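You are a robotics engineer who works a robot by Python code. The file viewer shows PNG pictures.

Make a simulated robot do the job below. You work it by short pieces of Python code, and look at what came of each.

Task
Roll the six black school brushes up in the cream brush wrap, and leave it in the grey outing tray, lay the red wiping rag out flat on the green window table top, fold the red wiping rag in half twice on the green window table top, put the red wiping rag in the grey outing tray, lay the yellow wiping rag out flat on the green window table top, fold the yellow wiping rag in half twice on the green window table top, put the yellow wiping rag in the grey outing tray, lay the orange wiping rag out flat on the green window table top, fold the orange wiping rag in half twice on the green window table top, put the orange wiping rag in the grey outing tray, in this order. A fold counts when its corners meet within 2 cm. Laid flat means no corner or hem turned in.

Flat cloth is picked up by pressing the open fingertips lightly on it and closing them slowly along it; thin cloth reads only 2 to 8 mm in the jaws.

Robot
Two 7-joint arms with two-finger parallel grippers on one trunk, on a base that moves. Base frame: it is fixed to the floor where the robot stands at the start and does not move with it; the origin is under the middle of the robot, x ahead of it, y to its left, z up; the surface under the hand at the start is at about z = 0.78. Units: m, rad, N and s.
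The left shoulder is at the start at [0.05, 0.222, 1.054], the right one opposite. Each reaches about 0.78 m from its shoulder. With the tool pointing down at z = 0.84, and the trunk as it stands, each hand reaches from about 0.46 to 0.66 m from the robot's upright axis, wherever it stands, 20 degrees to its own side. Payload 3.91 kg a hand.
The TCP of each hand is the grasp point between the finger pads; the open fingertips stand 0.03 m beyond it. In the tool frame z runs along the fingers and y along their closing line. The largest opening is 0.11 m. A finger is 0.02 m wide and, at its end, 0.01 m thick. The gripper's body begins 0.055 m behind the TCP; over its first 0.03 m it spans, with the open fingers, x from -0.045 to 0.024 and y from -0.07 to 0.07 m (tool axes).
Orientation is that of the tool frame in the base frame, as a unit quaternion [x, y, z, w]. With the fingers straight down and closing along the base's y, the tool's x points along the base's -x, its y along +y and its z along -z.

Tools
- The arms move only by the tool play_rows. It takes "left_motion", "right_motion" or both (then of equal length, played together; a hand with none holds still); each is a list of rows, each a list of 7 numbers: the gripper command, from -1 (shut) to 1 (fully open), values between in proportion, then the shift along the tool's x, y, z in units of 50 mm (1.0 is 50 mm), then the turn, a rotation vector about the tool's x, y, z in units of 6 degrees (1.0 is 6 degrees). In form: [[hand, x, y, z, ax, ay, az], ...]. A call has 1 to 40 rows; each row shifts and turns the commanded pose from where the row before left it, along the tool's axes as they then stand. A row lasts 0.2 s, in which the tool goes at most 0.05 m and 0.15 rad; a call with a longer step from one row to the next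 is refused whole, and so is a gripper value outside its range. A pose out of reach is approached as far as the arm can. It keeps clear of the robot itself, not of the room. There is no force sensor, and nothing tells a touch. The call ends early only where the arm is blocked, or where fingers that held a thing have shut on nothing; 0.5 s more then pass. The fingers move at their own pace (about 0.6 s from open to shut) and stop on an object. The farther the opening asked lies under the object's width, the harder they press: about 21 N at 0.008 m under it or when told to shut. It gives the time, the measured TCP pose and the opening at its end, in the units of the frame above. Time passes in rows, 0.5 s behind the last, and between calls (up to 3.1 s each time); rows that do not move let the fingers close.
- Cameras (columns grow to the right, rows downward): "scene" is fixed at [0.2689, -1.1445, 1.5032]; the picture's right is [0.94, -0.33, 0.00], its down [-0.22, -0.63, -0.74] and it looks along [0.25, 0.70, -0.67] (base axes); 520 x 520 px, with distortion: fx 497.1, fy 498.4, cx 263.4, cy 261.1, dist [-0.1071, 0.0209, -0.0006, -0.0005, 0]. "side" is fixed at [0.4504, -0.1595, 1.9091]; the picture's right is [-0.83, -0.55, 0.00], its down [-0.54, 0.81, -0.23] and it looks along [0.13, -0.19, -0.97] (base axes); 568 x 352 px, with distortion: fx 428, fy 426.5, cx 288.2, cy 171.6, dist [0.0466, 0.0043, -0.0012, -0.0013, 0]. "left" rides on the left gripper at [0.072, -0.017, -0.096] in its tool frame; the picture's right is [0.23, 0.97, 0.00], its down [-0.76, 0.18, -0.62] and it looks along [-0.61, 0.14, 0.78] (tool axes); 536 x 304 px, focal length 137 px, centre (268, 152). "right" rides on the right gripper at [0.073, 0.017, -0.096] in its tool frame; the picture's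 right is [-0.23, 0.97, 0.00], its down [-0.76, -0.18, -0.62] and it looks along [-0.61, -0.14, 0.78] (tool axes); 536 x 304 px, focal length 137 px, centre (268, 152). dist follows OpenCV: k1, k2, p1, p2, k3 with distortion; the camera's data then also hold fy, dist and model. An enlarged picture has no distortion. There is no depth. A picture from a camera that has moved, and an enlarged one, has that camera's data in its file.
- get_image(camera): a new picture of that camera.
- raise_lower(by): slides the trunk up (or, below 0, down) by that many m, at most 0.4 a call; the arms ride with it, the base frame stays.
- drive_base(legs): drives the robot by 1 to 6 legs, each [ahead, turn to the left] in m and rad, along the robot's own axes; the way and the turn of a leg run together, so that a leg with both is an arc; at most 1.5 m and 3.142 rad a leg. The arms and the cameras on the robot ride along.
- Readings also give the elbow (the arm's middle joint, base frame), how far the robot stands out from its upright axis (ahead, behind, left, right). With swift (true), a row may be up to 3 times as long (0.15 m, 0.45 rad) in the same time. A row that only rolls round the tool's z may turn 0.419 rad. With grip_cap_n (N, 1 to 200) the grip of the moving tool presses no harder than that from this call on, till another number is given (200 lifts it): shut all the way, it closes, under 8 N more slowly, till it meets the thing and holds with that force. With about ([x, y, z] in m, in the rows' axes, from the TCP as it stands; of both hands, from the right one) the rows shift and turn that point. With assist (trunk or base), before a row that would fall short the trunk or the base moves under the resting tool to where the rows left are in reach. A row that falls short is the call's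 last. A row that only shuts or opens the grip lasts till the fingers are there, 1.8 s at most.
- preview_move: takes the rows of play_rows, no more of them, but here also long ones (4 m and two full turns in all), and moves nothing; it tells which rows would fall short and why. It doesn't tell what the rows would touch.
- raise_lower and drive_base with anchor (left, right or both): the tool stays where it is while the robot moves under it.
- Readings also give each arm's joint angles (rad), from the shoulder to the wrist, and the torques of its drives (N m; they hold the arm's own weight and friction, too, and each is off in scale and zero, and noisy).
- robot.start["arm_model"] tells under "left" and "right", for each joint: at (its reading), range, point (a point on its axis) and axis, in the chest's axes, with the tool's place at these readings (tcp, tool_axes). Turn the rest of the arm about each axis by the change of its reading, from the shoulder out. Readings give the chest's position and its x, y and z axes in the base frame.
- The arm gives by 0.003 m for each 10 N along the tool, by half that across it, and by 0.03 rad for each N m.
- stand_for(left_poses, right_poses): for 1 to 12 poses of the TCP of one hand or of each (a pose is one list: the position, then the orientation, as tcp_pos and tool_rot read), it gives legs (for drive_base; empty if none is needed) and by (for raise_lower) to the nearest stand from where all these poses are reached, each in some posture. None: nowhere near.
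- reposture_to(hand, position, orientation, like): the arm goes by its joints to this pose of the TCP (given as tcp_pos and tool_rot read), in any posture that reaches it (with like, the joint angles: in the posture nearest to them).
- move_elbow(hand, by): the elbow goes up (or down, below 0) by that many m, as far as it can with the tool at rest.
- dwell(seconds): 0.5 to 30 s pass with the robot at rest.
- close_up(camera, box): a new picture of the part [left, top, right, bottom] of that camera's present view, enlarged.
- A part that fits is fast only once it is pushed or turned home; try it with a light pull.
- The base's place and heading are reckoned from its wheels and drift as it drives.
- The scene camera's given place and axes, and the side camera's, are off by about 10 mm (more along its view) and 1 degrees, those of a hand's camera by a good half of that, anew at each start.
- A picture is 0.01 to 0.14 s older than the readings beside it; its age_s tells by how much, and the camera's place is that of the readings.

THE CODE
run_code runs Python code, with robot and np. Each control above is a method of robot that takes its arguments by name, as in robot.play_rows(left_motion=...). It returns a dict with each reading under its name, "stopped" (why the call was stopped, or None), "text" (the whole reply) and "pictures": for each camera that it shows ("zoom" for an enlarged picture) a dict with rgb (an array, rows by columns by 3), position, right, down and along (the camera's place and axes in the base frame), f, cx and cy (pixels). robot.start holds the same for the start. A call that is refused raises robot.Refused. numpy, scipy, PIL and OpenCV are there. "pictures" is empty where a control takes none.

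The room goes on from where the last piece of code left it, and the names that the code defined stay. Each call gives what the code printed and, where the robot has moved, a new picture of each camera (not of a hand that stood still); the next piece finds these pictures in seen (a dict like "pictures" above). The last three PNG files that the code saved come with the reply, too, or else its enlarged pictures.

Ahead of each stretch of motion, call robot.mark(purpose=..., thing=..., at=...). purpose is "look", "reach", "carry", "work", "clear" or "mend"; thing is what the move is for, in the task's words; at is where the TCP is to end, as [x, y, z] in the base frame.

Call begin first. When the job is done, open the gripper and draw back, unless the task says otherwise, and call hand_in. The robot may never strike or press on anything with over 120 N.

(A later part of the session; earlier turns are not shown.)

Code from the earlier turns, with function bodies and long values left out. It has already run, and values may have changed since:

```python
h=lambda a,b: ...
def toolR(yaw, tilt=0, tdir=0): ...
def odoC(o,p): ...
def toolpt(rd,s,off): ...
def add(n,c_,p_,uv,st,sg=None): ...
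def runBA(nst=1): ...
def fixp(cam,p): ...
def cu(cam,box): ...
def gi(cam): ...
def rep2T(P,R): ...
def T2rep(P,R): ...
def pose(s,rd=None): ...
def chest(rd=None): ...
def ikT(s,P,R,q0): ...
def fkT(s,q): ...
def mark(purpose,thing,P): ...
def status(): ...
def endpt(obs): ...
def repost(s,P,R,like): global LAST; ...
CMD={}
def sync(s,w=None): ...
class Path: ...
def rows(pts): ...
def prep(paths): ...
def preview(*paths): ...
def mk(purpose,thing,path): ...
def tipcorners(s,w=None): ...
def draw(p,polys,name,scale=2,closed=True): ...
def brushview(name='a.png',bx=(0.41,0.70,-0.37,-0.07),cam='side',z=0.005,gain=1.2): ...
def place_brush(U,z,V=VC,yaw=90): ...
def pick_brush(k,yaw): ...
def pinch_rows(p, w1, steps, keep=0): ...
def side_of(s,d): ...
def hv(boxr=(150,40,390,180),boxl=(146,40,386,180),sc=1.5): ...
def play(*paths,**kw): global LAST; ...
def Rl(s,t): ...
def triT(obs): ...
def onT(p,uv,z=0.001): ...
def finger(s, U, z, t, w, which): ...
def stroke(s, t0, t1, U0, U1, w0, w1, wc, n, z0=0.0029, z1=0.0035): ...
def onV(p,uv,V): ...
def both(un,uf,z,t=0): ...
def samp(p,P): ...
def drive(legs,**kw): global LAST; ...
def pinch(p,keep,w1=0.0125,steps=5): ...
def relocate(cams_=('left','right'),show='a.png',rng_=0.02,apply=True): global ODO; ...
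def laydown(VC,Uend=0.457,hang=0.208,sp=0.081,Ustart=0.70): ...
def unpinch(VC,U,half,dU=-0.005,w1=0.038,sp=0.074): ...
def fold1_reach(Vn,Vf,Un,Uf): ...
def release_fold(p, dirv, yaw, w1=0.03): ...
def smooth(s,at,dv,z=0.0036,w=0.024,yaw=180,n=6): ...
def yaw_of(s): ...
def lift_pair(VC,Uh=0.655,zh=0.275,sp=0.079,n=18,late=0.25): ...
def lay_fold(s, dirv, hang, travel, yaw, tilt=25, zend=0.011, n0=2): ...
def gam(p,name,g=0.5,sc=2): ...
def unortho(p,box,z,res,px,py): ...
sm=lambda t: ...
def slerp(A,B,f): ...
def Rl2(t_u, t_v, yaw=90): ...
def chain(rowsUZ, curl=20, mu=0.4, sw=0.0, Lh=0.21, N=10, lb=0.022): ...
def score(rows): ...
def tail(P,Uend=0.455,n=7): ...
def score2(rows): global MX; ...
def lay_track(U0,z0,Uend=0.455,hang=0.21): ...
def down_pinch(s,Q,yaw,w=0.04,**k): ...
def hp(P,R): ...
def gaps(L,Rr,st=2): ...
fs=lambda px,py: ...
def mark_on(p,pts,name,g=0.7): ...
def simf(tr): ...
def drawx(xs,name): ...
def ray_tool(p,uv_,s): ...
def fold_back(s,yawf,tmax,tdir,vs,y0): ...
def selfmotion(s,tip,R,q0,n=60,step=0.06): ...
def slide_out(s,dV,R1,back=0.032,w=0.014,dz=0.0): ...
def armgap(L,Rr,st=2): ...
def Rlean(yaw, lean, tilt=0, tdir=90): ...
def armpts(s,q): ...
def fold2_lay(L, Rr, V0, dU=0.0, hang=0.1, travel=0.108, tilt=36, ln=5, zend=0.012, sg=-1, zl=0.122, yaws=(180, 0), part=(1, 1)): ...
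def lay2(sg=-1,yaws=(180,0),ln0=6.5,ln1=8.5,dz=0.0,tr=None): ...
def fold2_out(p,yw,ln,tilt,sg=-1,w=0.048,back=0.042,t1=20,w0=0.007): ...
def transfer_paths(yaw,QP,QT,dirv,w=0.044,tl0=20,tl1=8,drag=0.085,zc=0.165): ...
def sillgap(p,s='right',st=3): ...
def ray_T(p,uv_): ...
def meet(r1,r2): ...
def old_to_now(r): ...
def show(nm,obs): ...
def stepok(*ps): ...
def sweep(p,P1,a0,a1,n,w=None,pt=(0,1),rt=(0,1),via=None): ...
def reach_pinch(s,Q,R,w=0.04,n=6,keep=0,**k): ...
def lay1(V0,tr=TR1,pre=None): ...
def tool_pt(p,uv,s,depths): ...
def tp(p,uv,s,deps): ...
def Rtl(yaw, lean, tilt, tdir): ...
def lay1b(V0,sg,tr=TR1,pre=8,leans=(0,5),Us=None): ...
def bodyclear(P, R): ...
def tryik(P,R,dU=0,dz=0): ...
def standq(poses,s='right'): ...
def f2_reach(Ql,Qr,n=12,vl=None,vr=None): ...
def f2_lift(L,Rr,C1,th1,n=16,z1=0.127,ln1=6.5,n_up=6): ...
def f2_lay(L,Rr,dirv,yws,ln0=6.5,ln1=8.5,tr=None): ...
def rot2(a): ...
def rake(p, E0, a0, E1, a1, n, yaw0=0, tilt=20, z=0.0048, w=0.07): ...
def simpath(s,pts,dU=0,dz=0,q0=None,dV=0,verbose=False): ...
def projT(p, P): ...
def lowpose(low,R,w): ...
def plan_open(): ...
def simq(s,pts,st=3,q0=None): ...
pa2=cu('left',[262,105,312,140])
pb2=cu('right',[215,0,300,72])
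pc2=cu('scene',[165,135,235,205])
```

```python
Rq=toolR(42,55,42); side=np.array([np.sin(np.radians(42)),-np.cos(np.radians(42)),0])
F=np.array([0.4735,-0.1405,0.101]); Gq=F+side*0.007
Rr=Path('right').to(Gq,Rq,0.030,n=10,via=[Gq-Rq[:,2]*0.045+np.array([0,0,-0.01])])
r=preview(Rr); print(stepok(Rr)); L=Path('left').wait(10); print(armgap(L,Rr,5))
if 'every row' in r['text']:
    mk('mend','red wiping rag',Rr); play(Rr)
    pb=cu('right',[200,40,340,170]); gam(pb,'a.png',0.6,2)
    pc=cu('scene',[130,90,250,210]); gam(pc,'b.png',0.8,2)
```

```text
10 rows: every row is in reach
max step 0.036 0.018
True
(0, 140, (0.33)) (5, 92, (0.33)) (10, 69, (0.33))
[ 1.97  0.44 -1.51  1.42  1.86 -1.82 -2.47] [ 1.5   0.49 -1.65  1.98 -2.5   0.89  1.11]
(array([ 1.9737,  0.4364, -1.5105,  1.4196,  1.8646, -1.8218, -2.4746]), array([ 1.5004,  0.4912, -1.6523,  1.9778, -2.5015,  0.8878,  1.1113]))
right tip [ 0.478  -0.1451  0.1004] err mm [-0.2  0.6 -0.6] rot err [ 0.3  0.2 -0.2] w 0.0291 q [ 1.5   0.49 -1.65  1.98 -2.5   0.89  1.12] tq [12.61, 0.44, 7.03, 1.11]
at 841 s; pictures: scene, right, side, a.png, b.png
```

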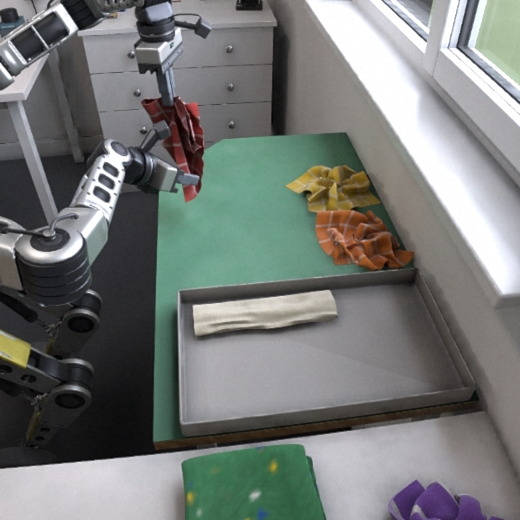

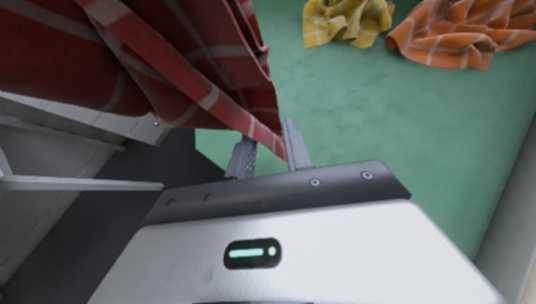

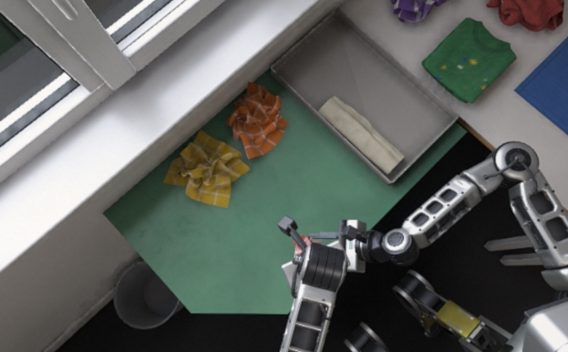

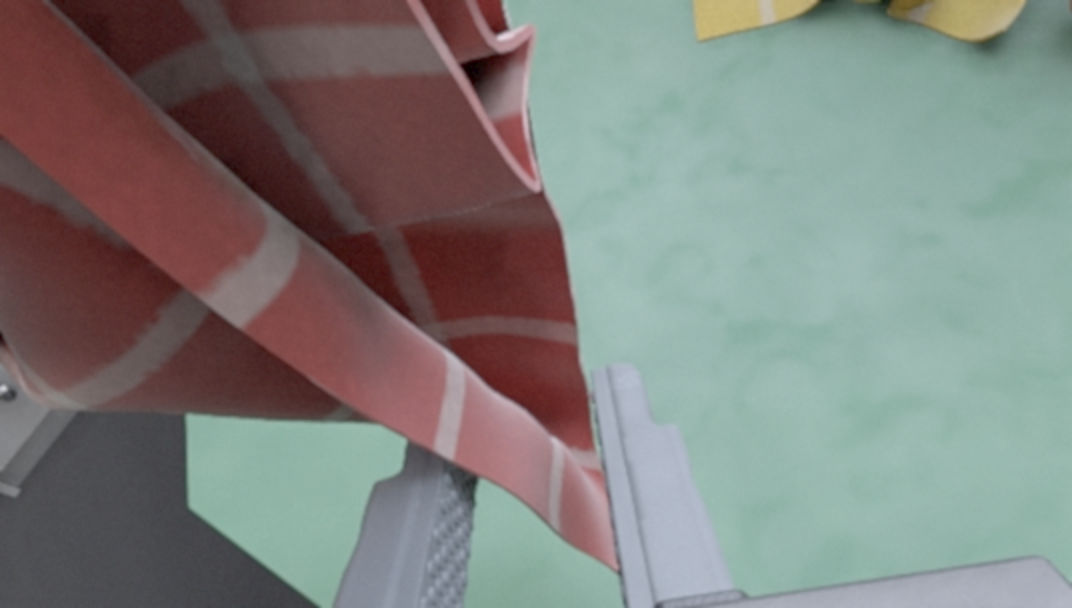

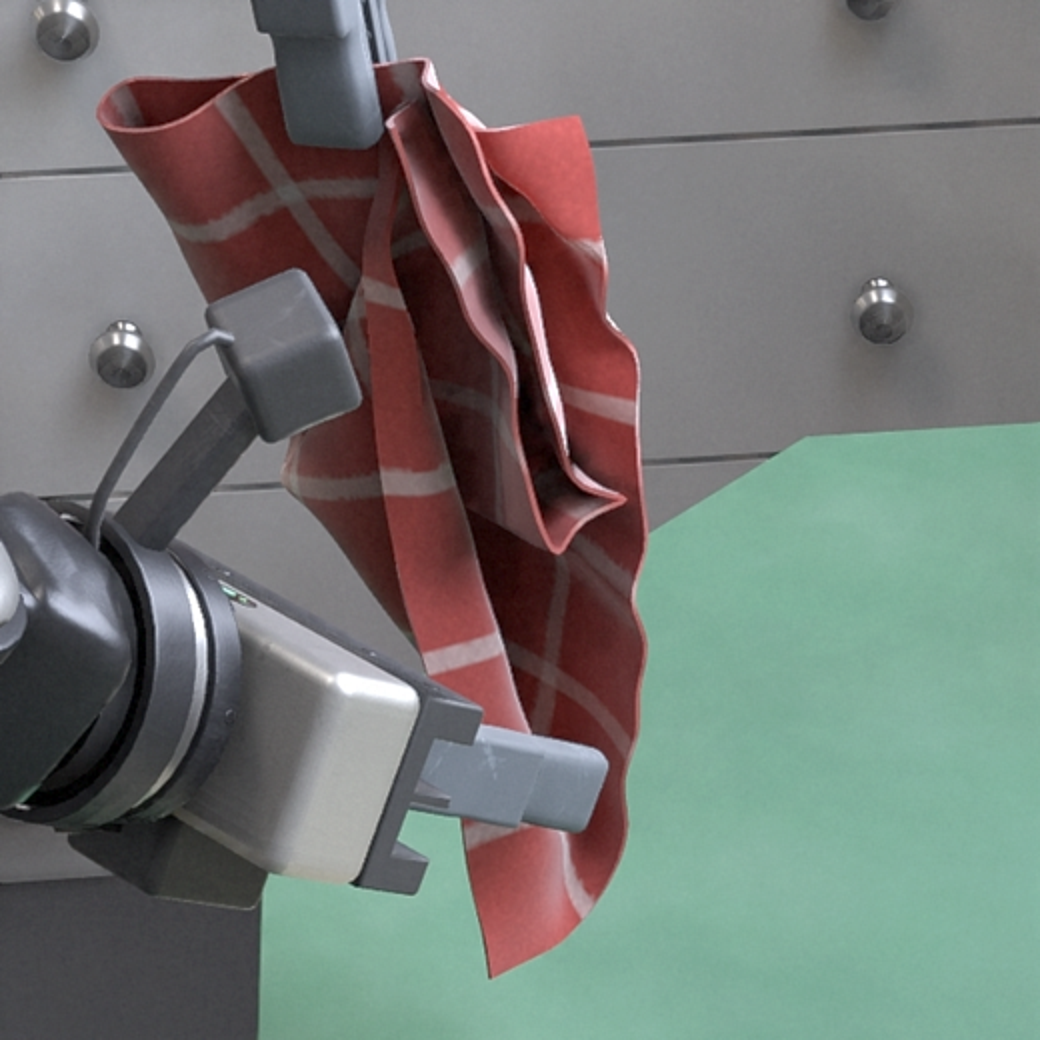

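```python
S=np.array([0.471,-0.1105,0.252])
Rr=Path('right')
for w_,o in ((0.02,0.005),(0.01,0.003)): Rr.add(F+side*o,Rq,w_)
Rr.add(F+side*0.002,Rq,0.0).wait(1)
P0=F+side*0.002; d0=(P0-S); r0=np.linalg.norm(d0); d0/=r0; print(r0)
d1=np.array([0.03,-0.80,-0.60]); d1/=np.linalg.norm(d1)
n=12
for k in range(1,n+1):
    s=sm(k/n); d=d0*(1-s)+d1*s; d/=np.linalg.norm(d)
    rr=r0+(0.172-r0)*sm(max(0,(k/n-0.4)/0.6))
    Rr.add(S+d*rr,toolR(42+30*s,55,42+30*s),0.0)
r=preview(Rr); print(stepok(Rr)); L=Path('left').wait(len(Rr.pts)-1); print(armgap(L,Rr,4))
if 'every row' in r['text']:
    mk('mend','red wiping rag',Rr); play(Rr)
    pb=gi('right'); gam(pb,'a.png',0.6,2)
    pc=cu('scene',[120,80,260,220]); gam(pc,'b.png',0.8,2)
    pa=cu('left',[215,55,365,165]); gam(pa,'c.png',0.8,2)
```

```text
0.15429555627146518
16 rows: every row is in reach
max step 0.065 0.016
True
(0, 69, (0.33)) (4, 69, (0.33)) (8, 75, (0.33)) (12, 94, (0.33)) (16, 114, (0.33))
[ 1.98  0.44 -1.51  1.42  1.87 -1.82 -2.48] [ 1.68  0.87 -1.7   1.84 -1.09  0.61 -0.52]
(array([ 1.9754,  0.4355, -1.5109,  1.4177,  1.8659, -1.8225, -2.4753]), array([ 1.6812,  0.8742, -1.7037,  1.8358, -1.093 ,  0.6085, -0.5225]))
right tip [ 0.4762 -0.2458  0.1509] err mm [0.1 2.3 2.1] rot err [ 0.5 -0.2  0. ] w 0.0025 q [ 1.66  0.87 -1.67  1.84 -1.11  0.62 -0.51] tq [10.45, 1.84, 5.18, -1.6]
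at 844 s; pictures: scene, right, side, a.png, b.png, c.png
```

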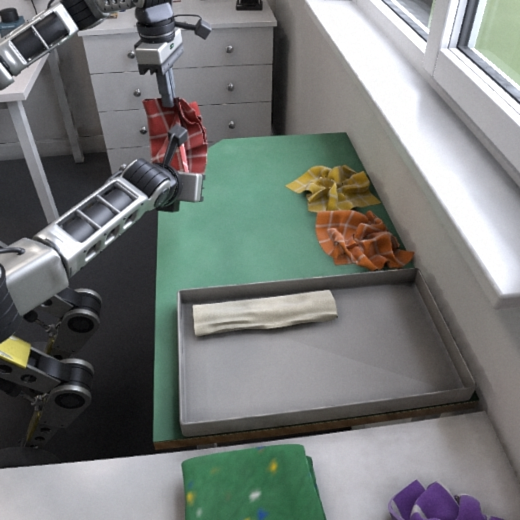

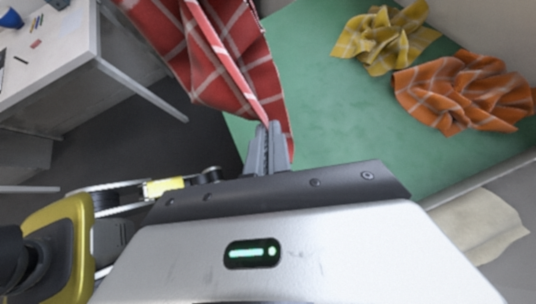

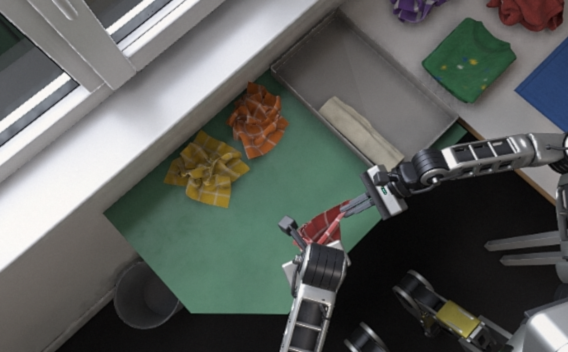

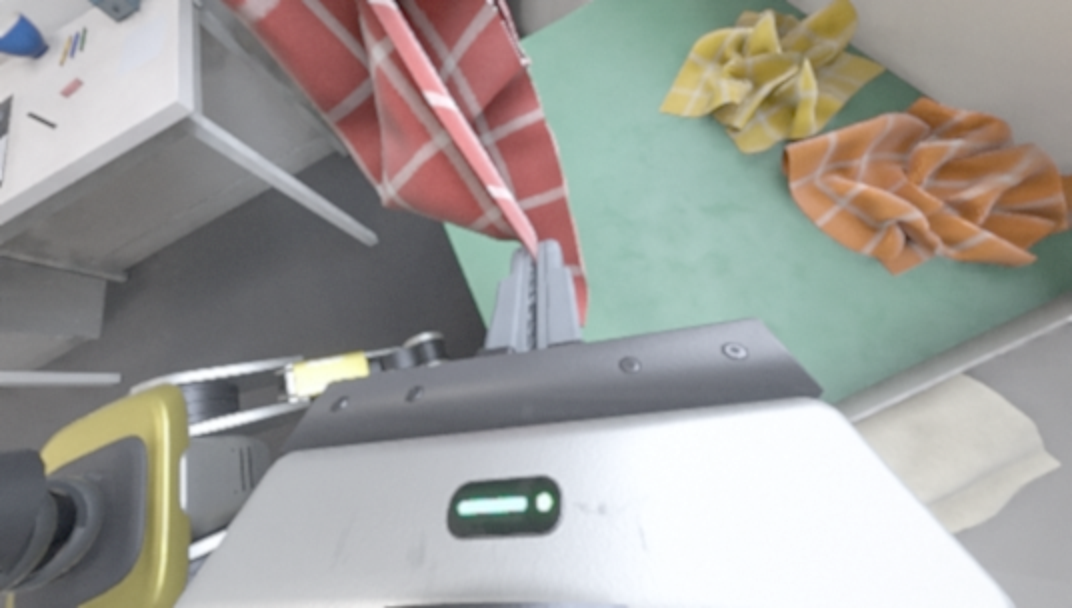

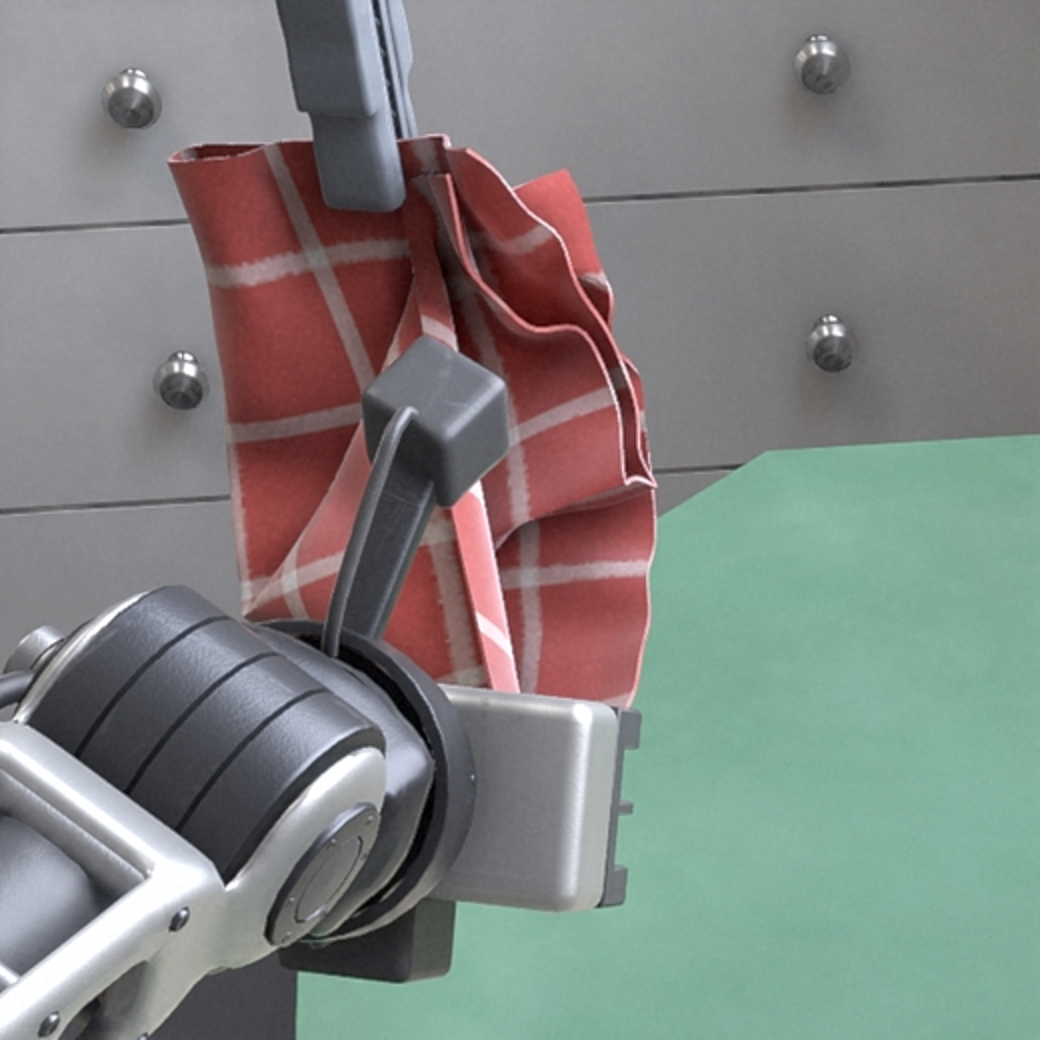

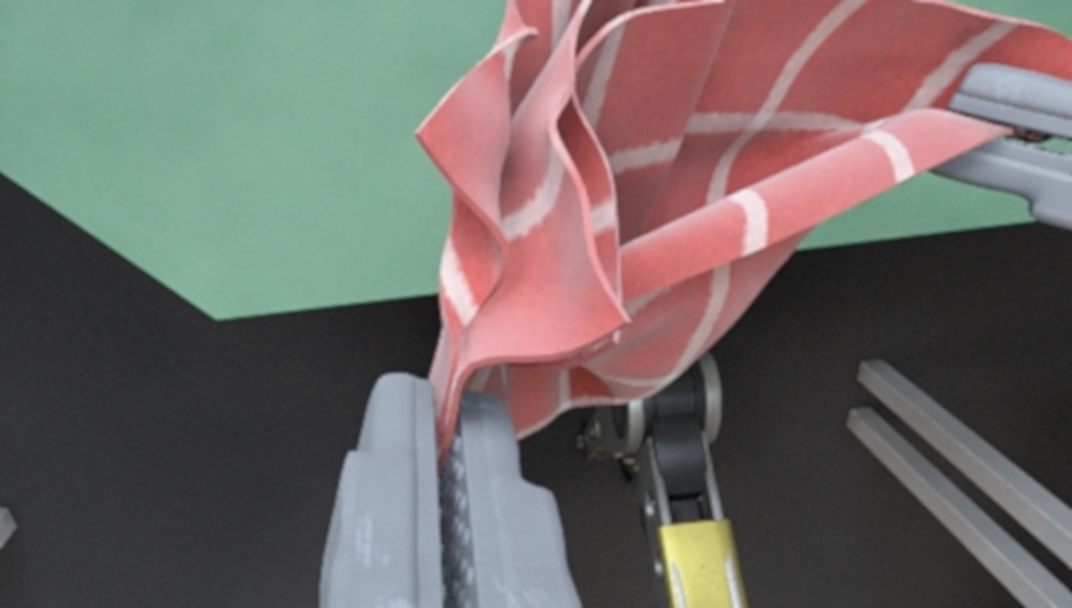

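```python
pc2=cu('scene',[160,90,192,122]); gam(pc2,'a.png',0.5,2)
pa2=cu('left',[262,105,312,140]); gam(pa2,'b.png',0.7,2)
status()
```

```text
left tcp [ 0.4491 -0.105   1.057 ] tip [ 0.4506 -0.105   1.027 ] z [ 0.05  0.   -1.  ] yaw -20.3 w 0.0031 q [ 1.97  0.43 -1.51  1.42  1.87 -1.82 -2.47] tq [13.27, 1.96, 4.8, -2.27, -0.78, -1.06, -0.11] elb z 1.163
right tcp [ 0.4686 -0.2693  0.9469] tip [ 0.4762 -0.2458  0.9299] z [ 0.26  0.78 -0.57] yaw 72.1 w 0.0025 q [ 1.66  0.87 -1.67  1.84 -1.11  0.62 -0.51] tq [10.45, 1.84, 5.18, -1.6, -0.32, 0.05, 0.04] elb z 1.067
t 844.2 stopped None chest [-0.0196 -0.21    1.052 ]
at 844 s; pictures: a.png, b.png
```

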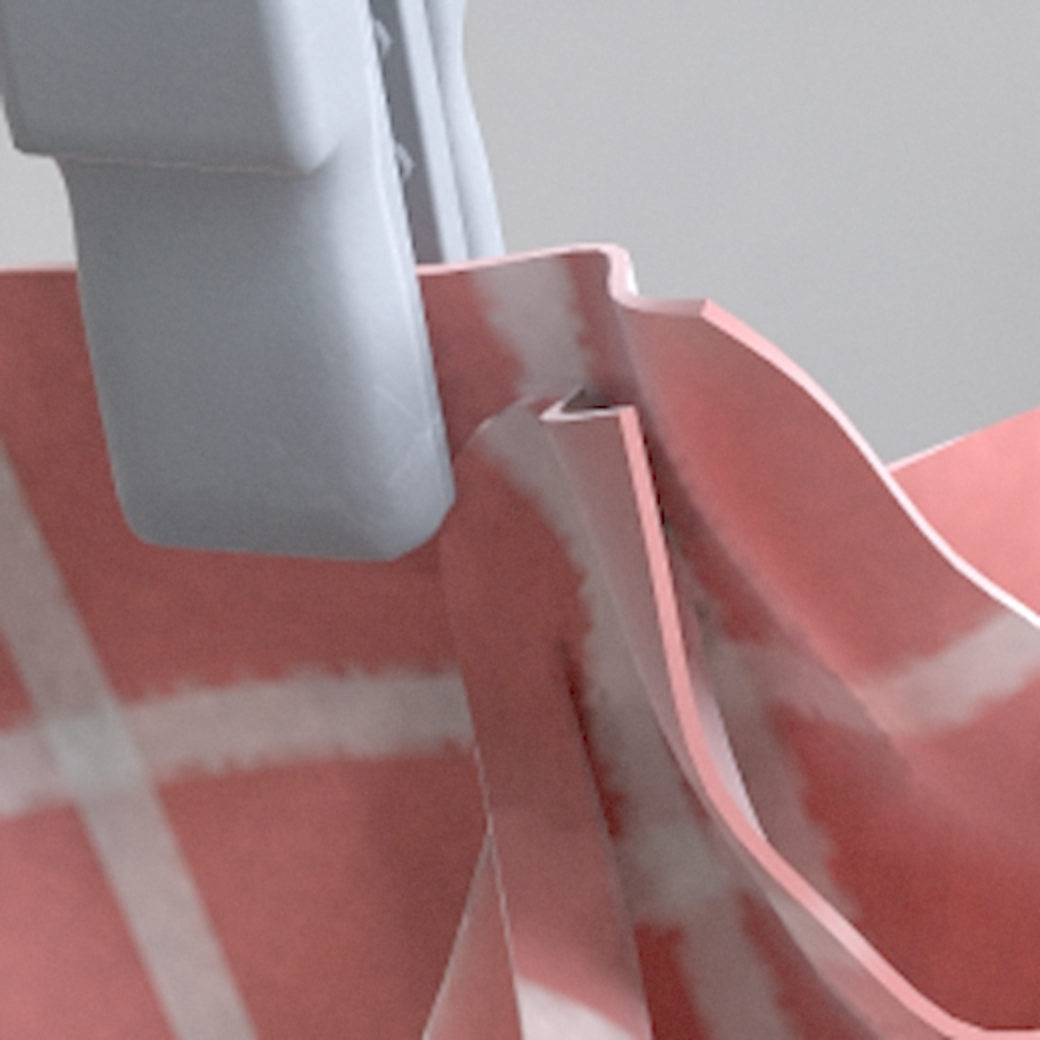

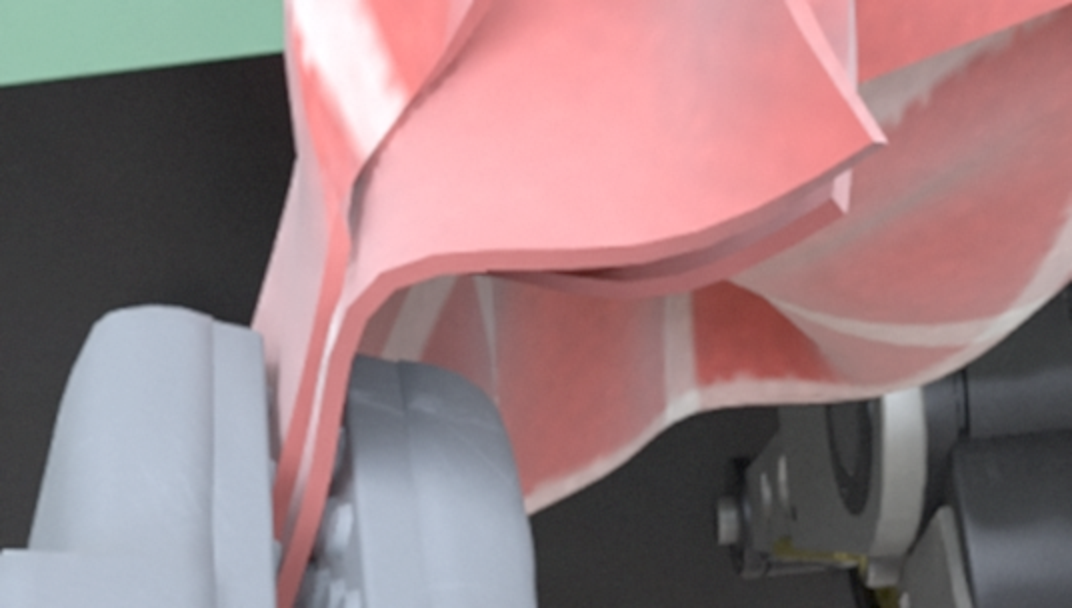

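```python
L=Path('left').wait(4)
mk('mend','red wiping rag',L); play(L,grip_cap_n=2)
status()
pc2=cu('scene',[160,90,192,122]); gam(pc2,'a.png',0.5,2)
pc=cu('scene',[120,80,260,220]); gam(pc,'b.png',0.8,2)
```

```text
left tip [ 0.4503 -0.1031  0.2494] err mm [-0.2 -0.2  1.2] rot err [ 0.1 -0.2 -0.1] w 0.0034 q [ 1.98  0.44 -1.51  1.42  1.86 -1.82 -2.47] tq [12.66, -0.06, 5.1, -1.61]
left tcp [ 0.4487 -0.1032  1.0584] tip [ 0.4503 -0.1031  1.0284] z [ 0.05  0.   -1.  ] yaw -20.3 w 0.0034 q [ 1.98  0.44 -1.51  1.42  1.86 -1.82 -2.47] tq [12.66, -0.06, 5.1, -1.61, -0.23, 0.08, -0.12] elb z 1.163
right tcp [ 0.4685 -0.2712  0.945 ] tip [ 0.4761 -0.2478  0.9278] z [ 0.25  0.78 -0.57] yaw 71.7 w 0.0022 q [ 1.65  0.88 -1.67  1.84 -1.12  0.62 -0.5 ] tq [12.35, -0.15, 7.17, 0.36, 0.1, -0.76, 0.09] elb z 1.067
t 845.4 stopped None chest [-0.0196 -0.21    1.0519]
at 846 s; pictures: scene, side, a.png, b.png
```

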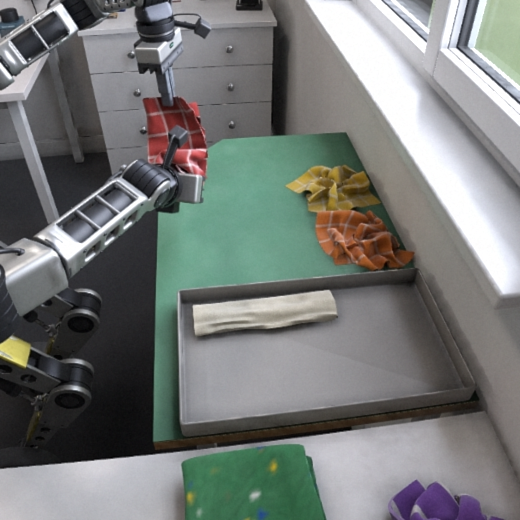

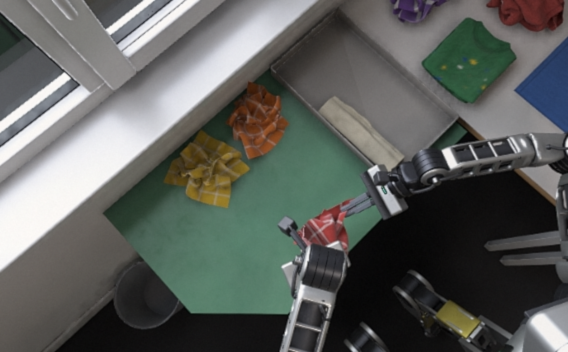

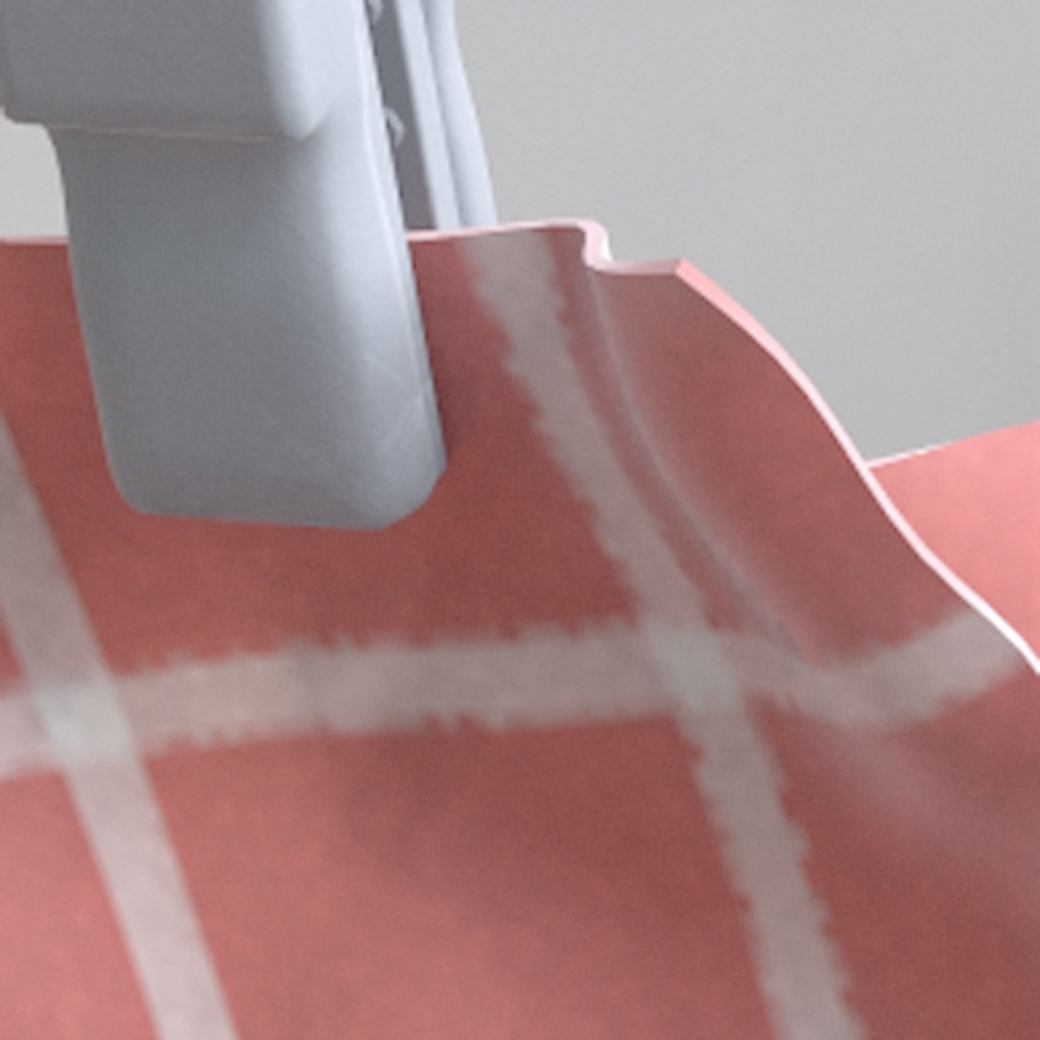

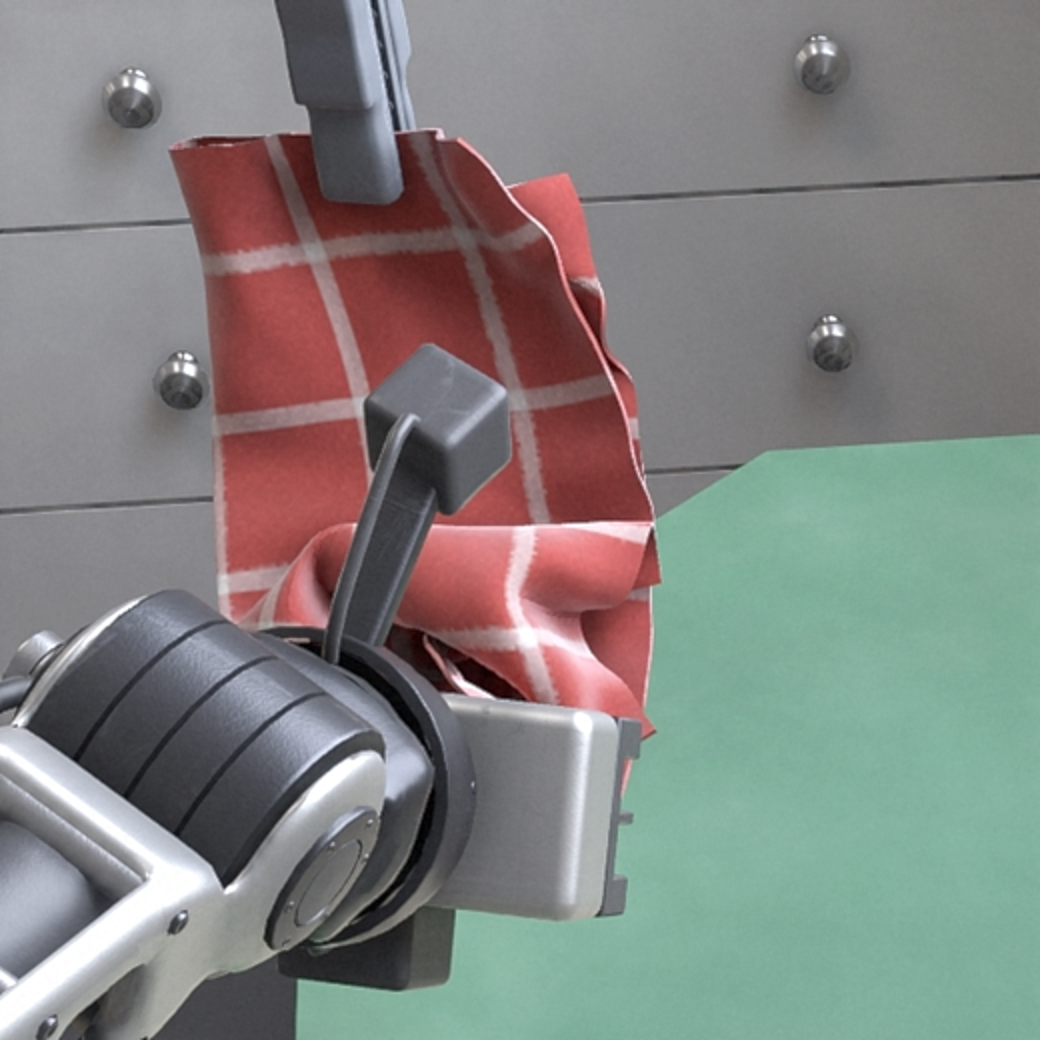

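```python
L=Path('left').wait(1)
mk('mend','red wiping rag',L); play(L,grip_cap_n=200)
sync('right',0.0)
PL=CMD['left'][0]
Rr=Path('right')
tgt=PL+np.array([-0.005,-0.075,-0.198]); print(tgt,np.linalg.norm(tgt-PL))
sweep(Rr,tgt,(72,55,72),(62,62,62),9,w=0.0,via=np.array([0.465,-0.235,0.085]))
print([round(float(np.linalg.norm(p[0]-PL)),3) for p in Rr.pts])
r=preview(Rr); print(stepok(Rr))
if 'every row' in r['text']:
    mk('mend','red wiping rag',Rr); play(Rr)
    pb=gi('right'); gam(pb,'a.png',0.6,2)
    pc=cu('scene',[120,80,260,220]); gam(pc,'b.png',0.8,2)
    pa=cu('left',[215,55,365,165]); gam(pa,'c.png',0.8,2)
```

```text
left tip [ 0.4502 -0.1032  0.2493] err mm [-0.3 -0.3  1.1] rot err [ 0.1 -0.2 -0.1] w 0.0028 q [ 1.98  0.44 -1.51  1.42  1.86 -1.82 -2.48] tq [11.99, 0.09, 5.27, -1.58]
[ 0.4455 -0.1779  0.0502] 0.21178762947821103
[0.178, 0.179, 0.183, 0.189, 0.195, 0.2, 0.205, 0.209, 0.211, 0.212]
9 rows: every row is in reach
max step 0.029 0.021
True
right tip [ 0.4461 -0.1774  0.0515] err mm [0.6 0.5 1.3] rot err [ 0.5 -0.  -0.2] w 0.0022 q [ 1.26  0.75 -1.62  1.99 -2.39  0.39  0.56] tq [9.9, 1.46, 5.61, 1.65]
at 849 s; pictures: scene, right, side, a.png, b.png, c.png
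```

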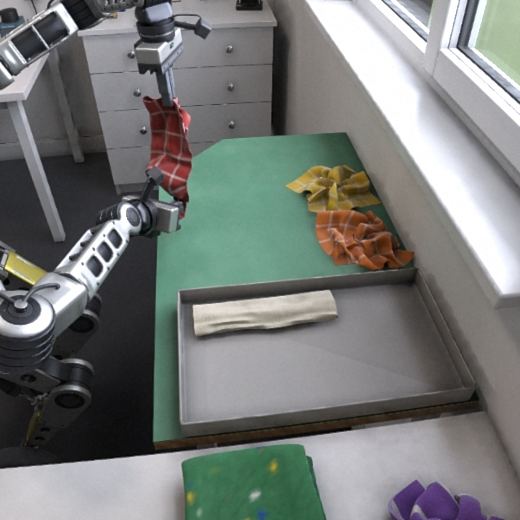

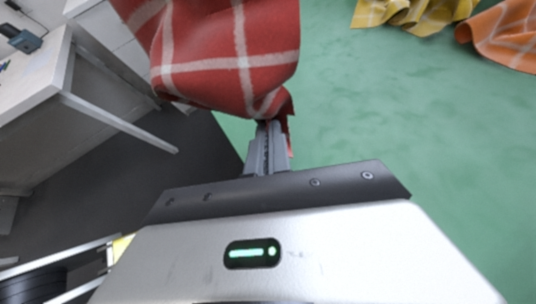

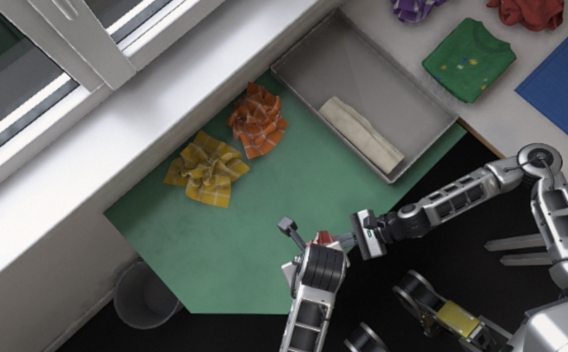

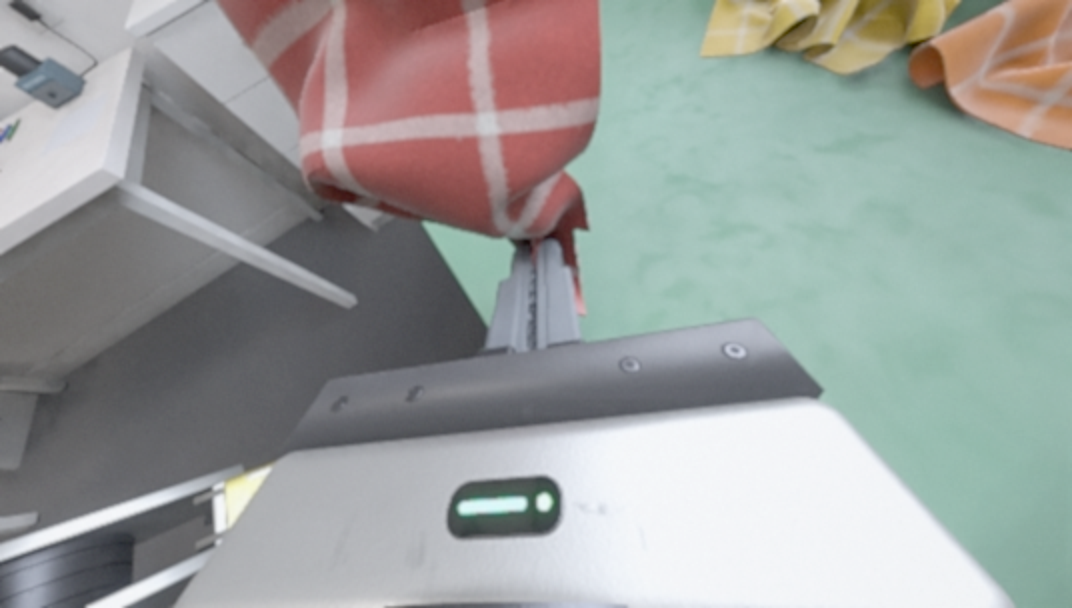

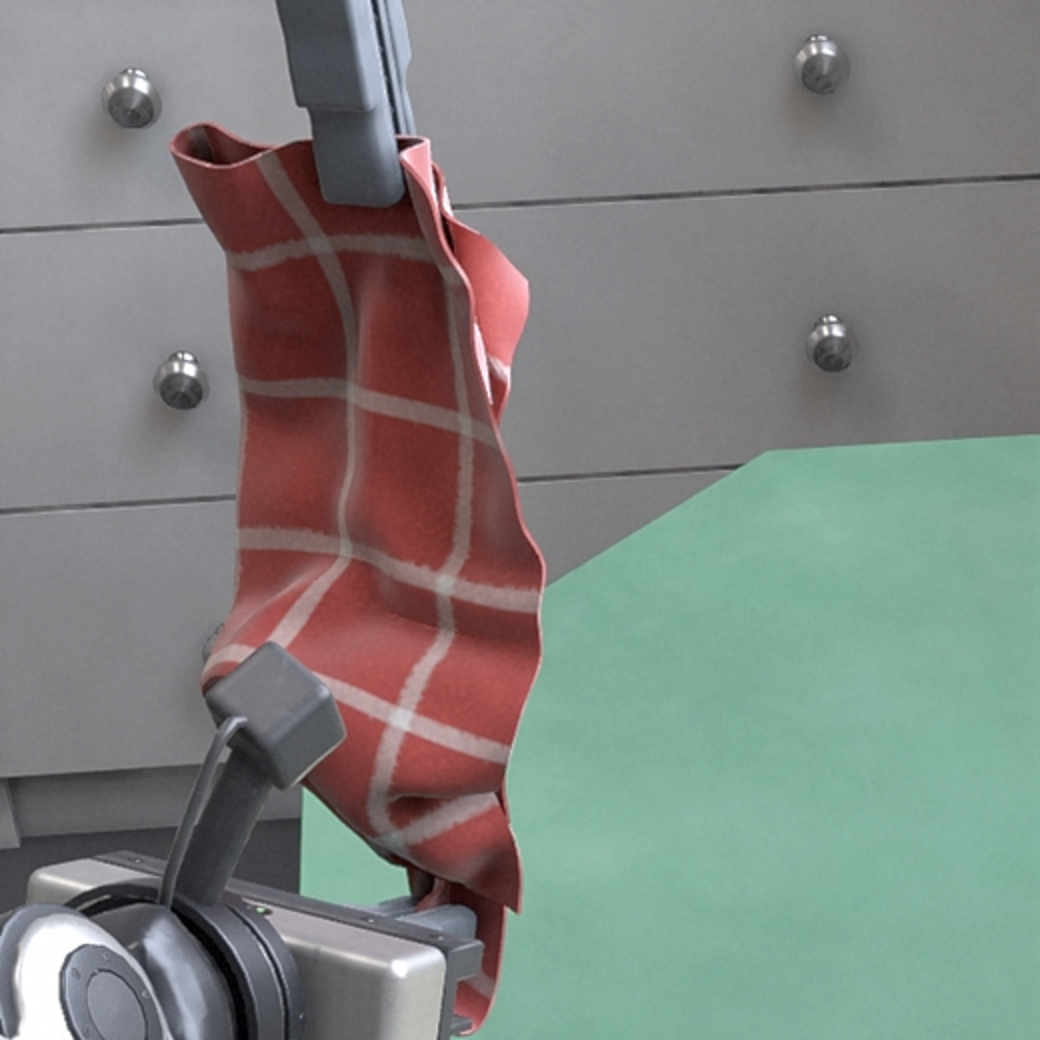

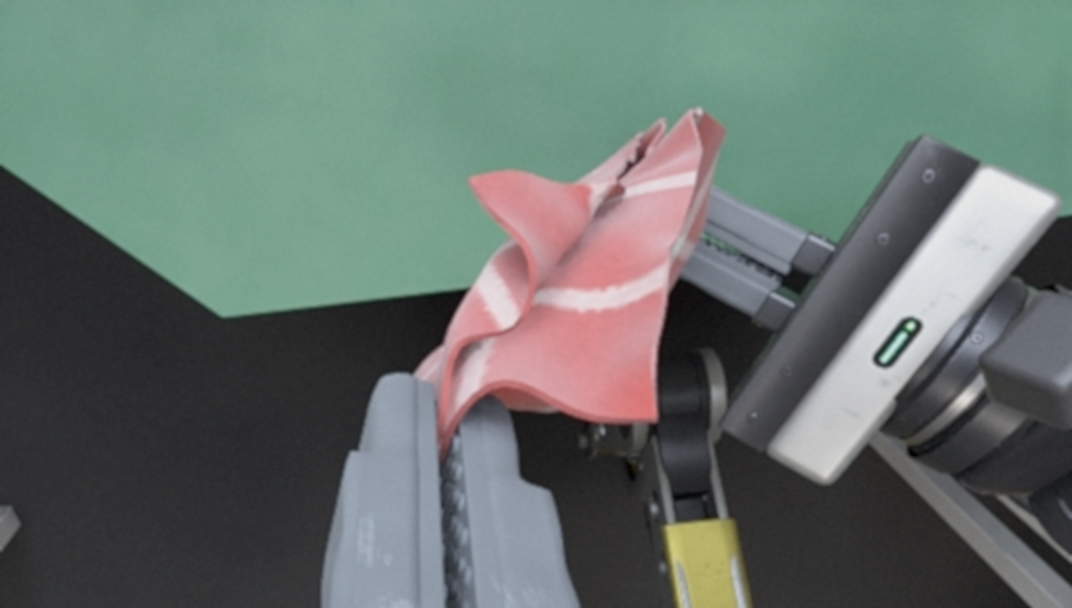

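```python
P,R,w=CMD['right']
Rr=Path('right').add(P+np.array([0,0.003,0.006]),R,0.014).add(P+np.array([0,0.003,0.006]),R,0.028)
sweep(Rr,np.array([0.385,-0.30,0.10]),(62,62,62),(60,58,60),9,w=0.04,via=P-R[:,2]*0.06)
r=preview(Rr)
if 'every row' in r['text']:
    mk('mend','red wiping rag',Rr); play(Rr)
    pb=gi('right'); gam(pb,'a.png',0.6,2)
    pc=cu('scene',[110,80,260,230]); gam(pc,'b.png',0.7,2)
    pa=cu('left',[215,55,365,165]); gam(pa,'c.png',0.8,2)
```

```text
11 rows: every row is in reach
right tip [ 0.3849 -0.2998  0.1   ] err mm [-0.1  0.2  0. ] rot err [0.  0.  0.1] w 0.0381 q [ 1.61  1.25 -1.84  2.34 -1.87  0.39  0.17] tq [7.4, -0.36, 6.22, 1.33]
at 853 s; pictures: scene, right, side, a.png, b.png, c.png
```

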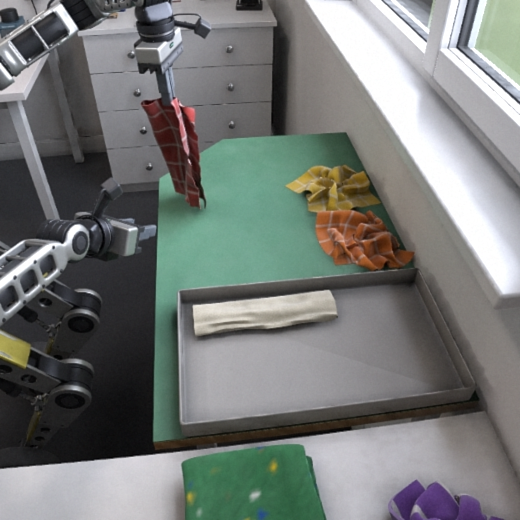

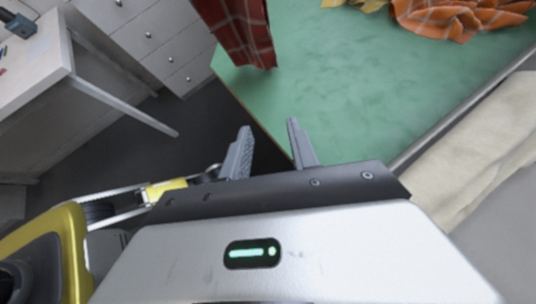

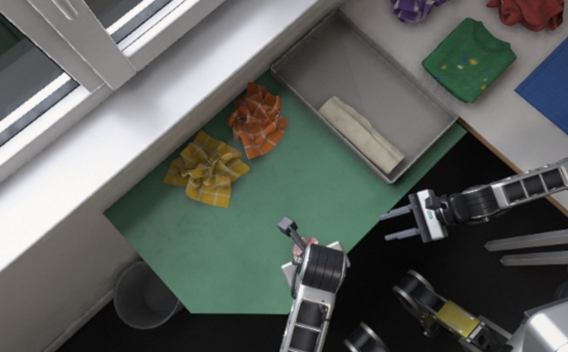

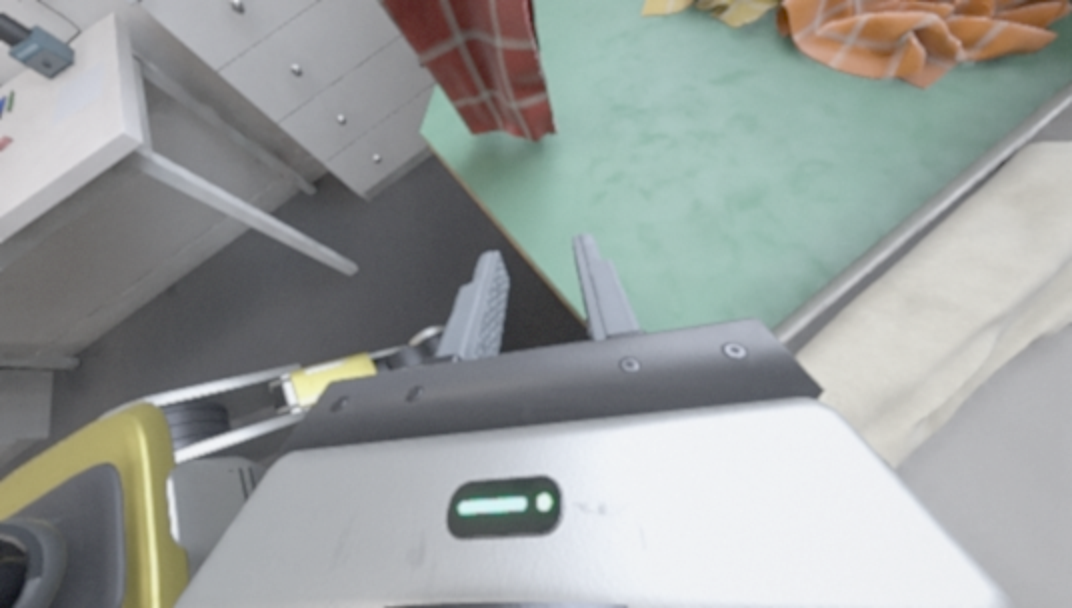

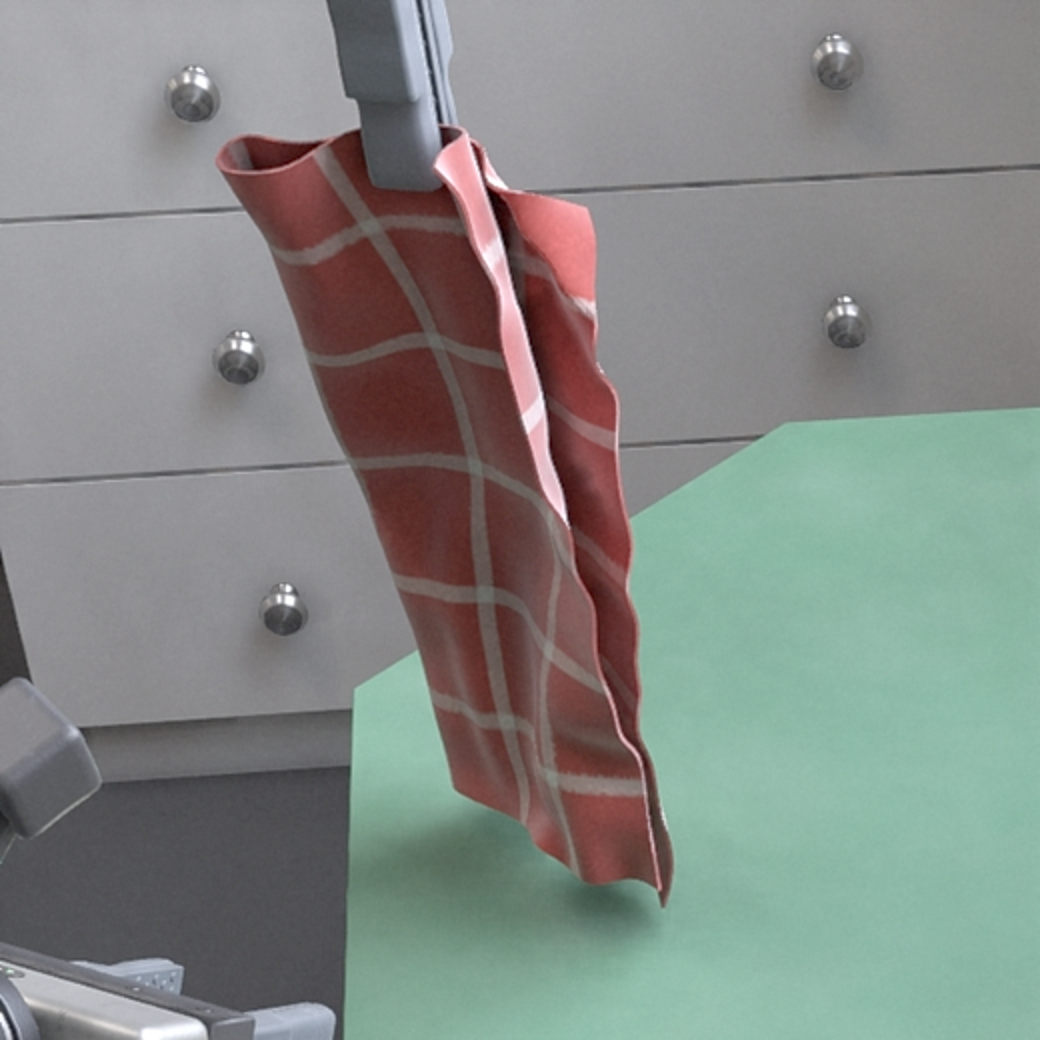

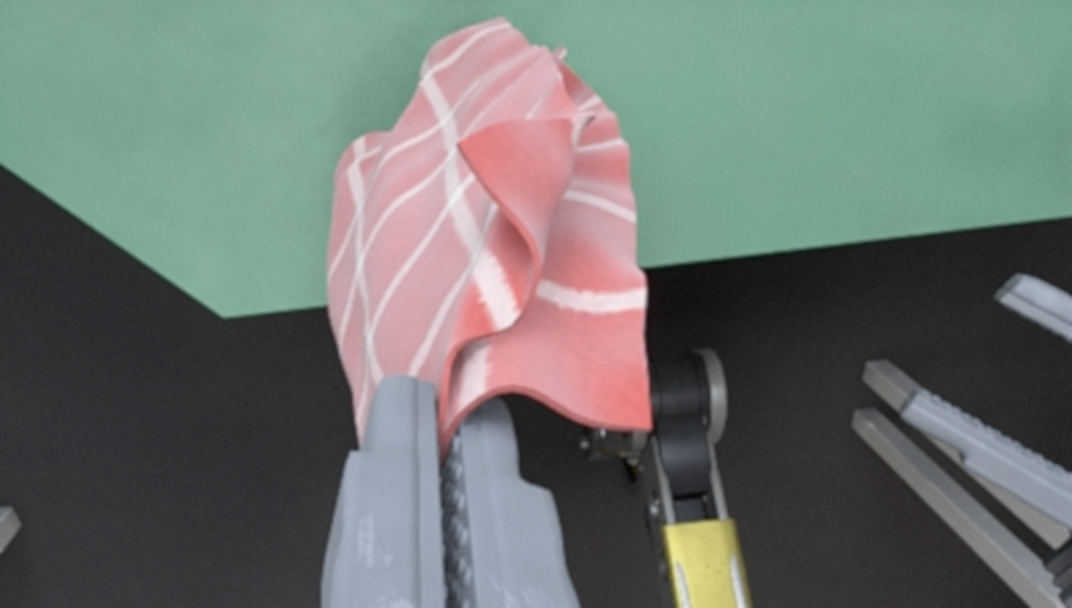

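```python
sync('left',0.0)
L=Path('left')
sweep(L,np.array([0.335,-0.12,0.21]),(-20,3,0),(90,3,0),18,w=0.0,via=np.array([0.35,-0.112,0.262]))
L.to(np.array([0.345,-0.12,0.185]),toolR(90,3,0),0.0,n=4)
n1=len(L.pts)
L.to(np.array([0.50,-0.12,0.125]),toolR(90,0,0),0.0,n=14,via=[np.array([0.44,-0.12,0.178])])
for p in L.pts[::3]: print(np.round(p[0],3))
Rr=Path('right').wait(len(L.pts)-1)
print(stepok(L)); r=preview(L); print(armgap(L,Rr,4))
```

```text
[ 0.45  -0.102  0.249]
[ 0.436 -0.104  0.251]
[ 0.404 -0.107  0.252]
[ 0.371 -0.112  0.246]
[ 0.349 -0.116  0.233]
[ 0.338 -0.119  0.217]
[ 0.335 -0.12   0.21 ]
[ 0.343 -0.12   0.19 ]
[ 0.36  -0.12   0.184]
[ 0.398 -0.12   0.177]
[ 0.442 -0.12   0.162]
[ 0.479 -0.12   0.141]
[ 0.5   -0.12   0.125]
max step 0.13 0.016
True
36 rows: every row is in reach
(0, 206, (0.33)) (4, 194, (0.33)) (8, 181, (0.33)) (12, 177, (0.32)) (16, 167, (0.3)) (20, 162, (0.28)) (24, 159, (0.27)) (28, 169, (0.26)) (32, 193, (0.23)) (36, 207, (0.23))
[ 1.89  0.32 -1.84  1.27  1.9  -1.51 -0.69] [ 1.61  1.25 -1.84  2.34 -1.87  0.39  0.17]
(array([ 1.8854,  0.319 , -1.8377,  1.2667,  1.9049, -1.5088, -0.6854]), array([ 1.608 ,  1.249 , -1.8431,  2.3368, -1.8745,  0.3851,  0.1699]))
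at 854 s; pictures: scene, side
```

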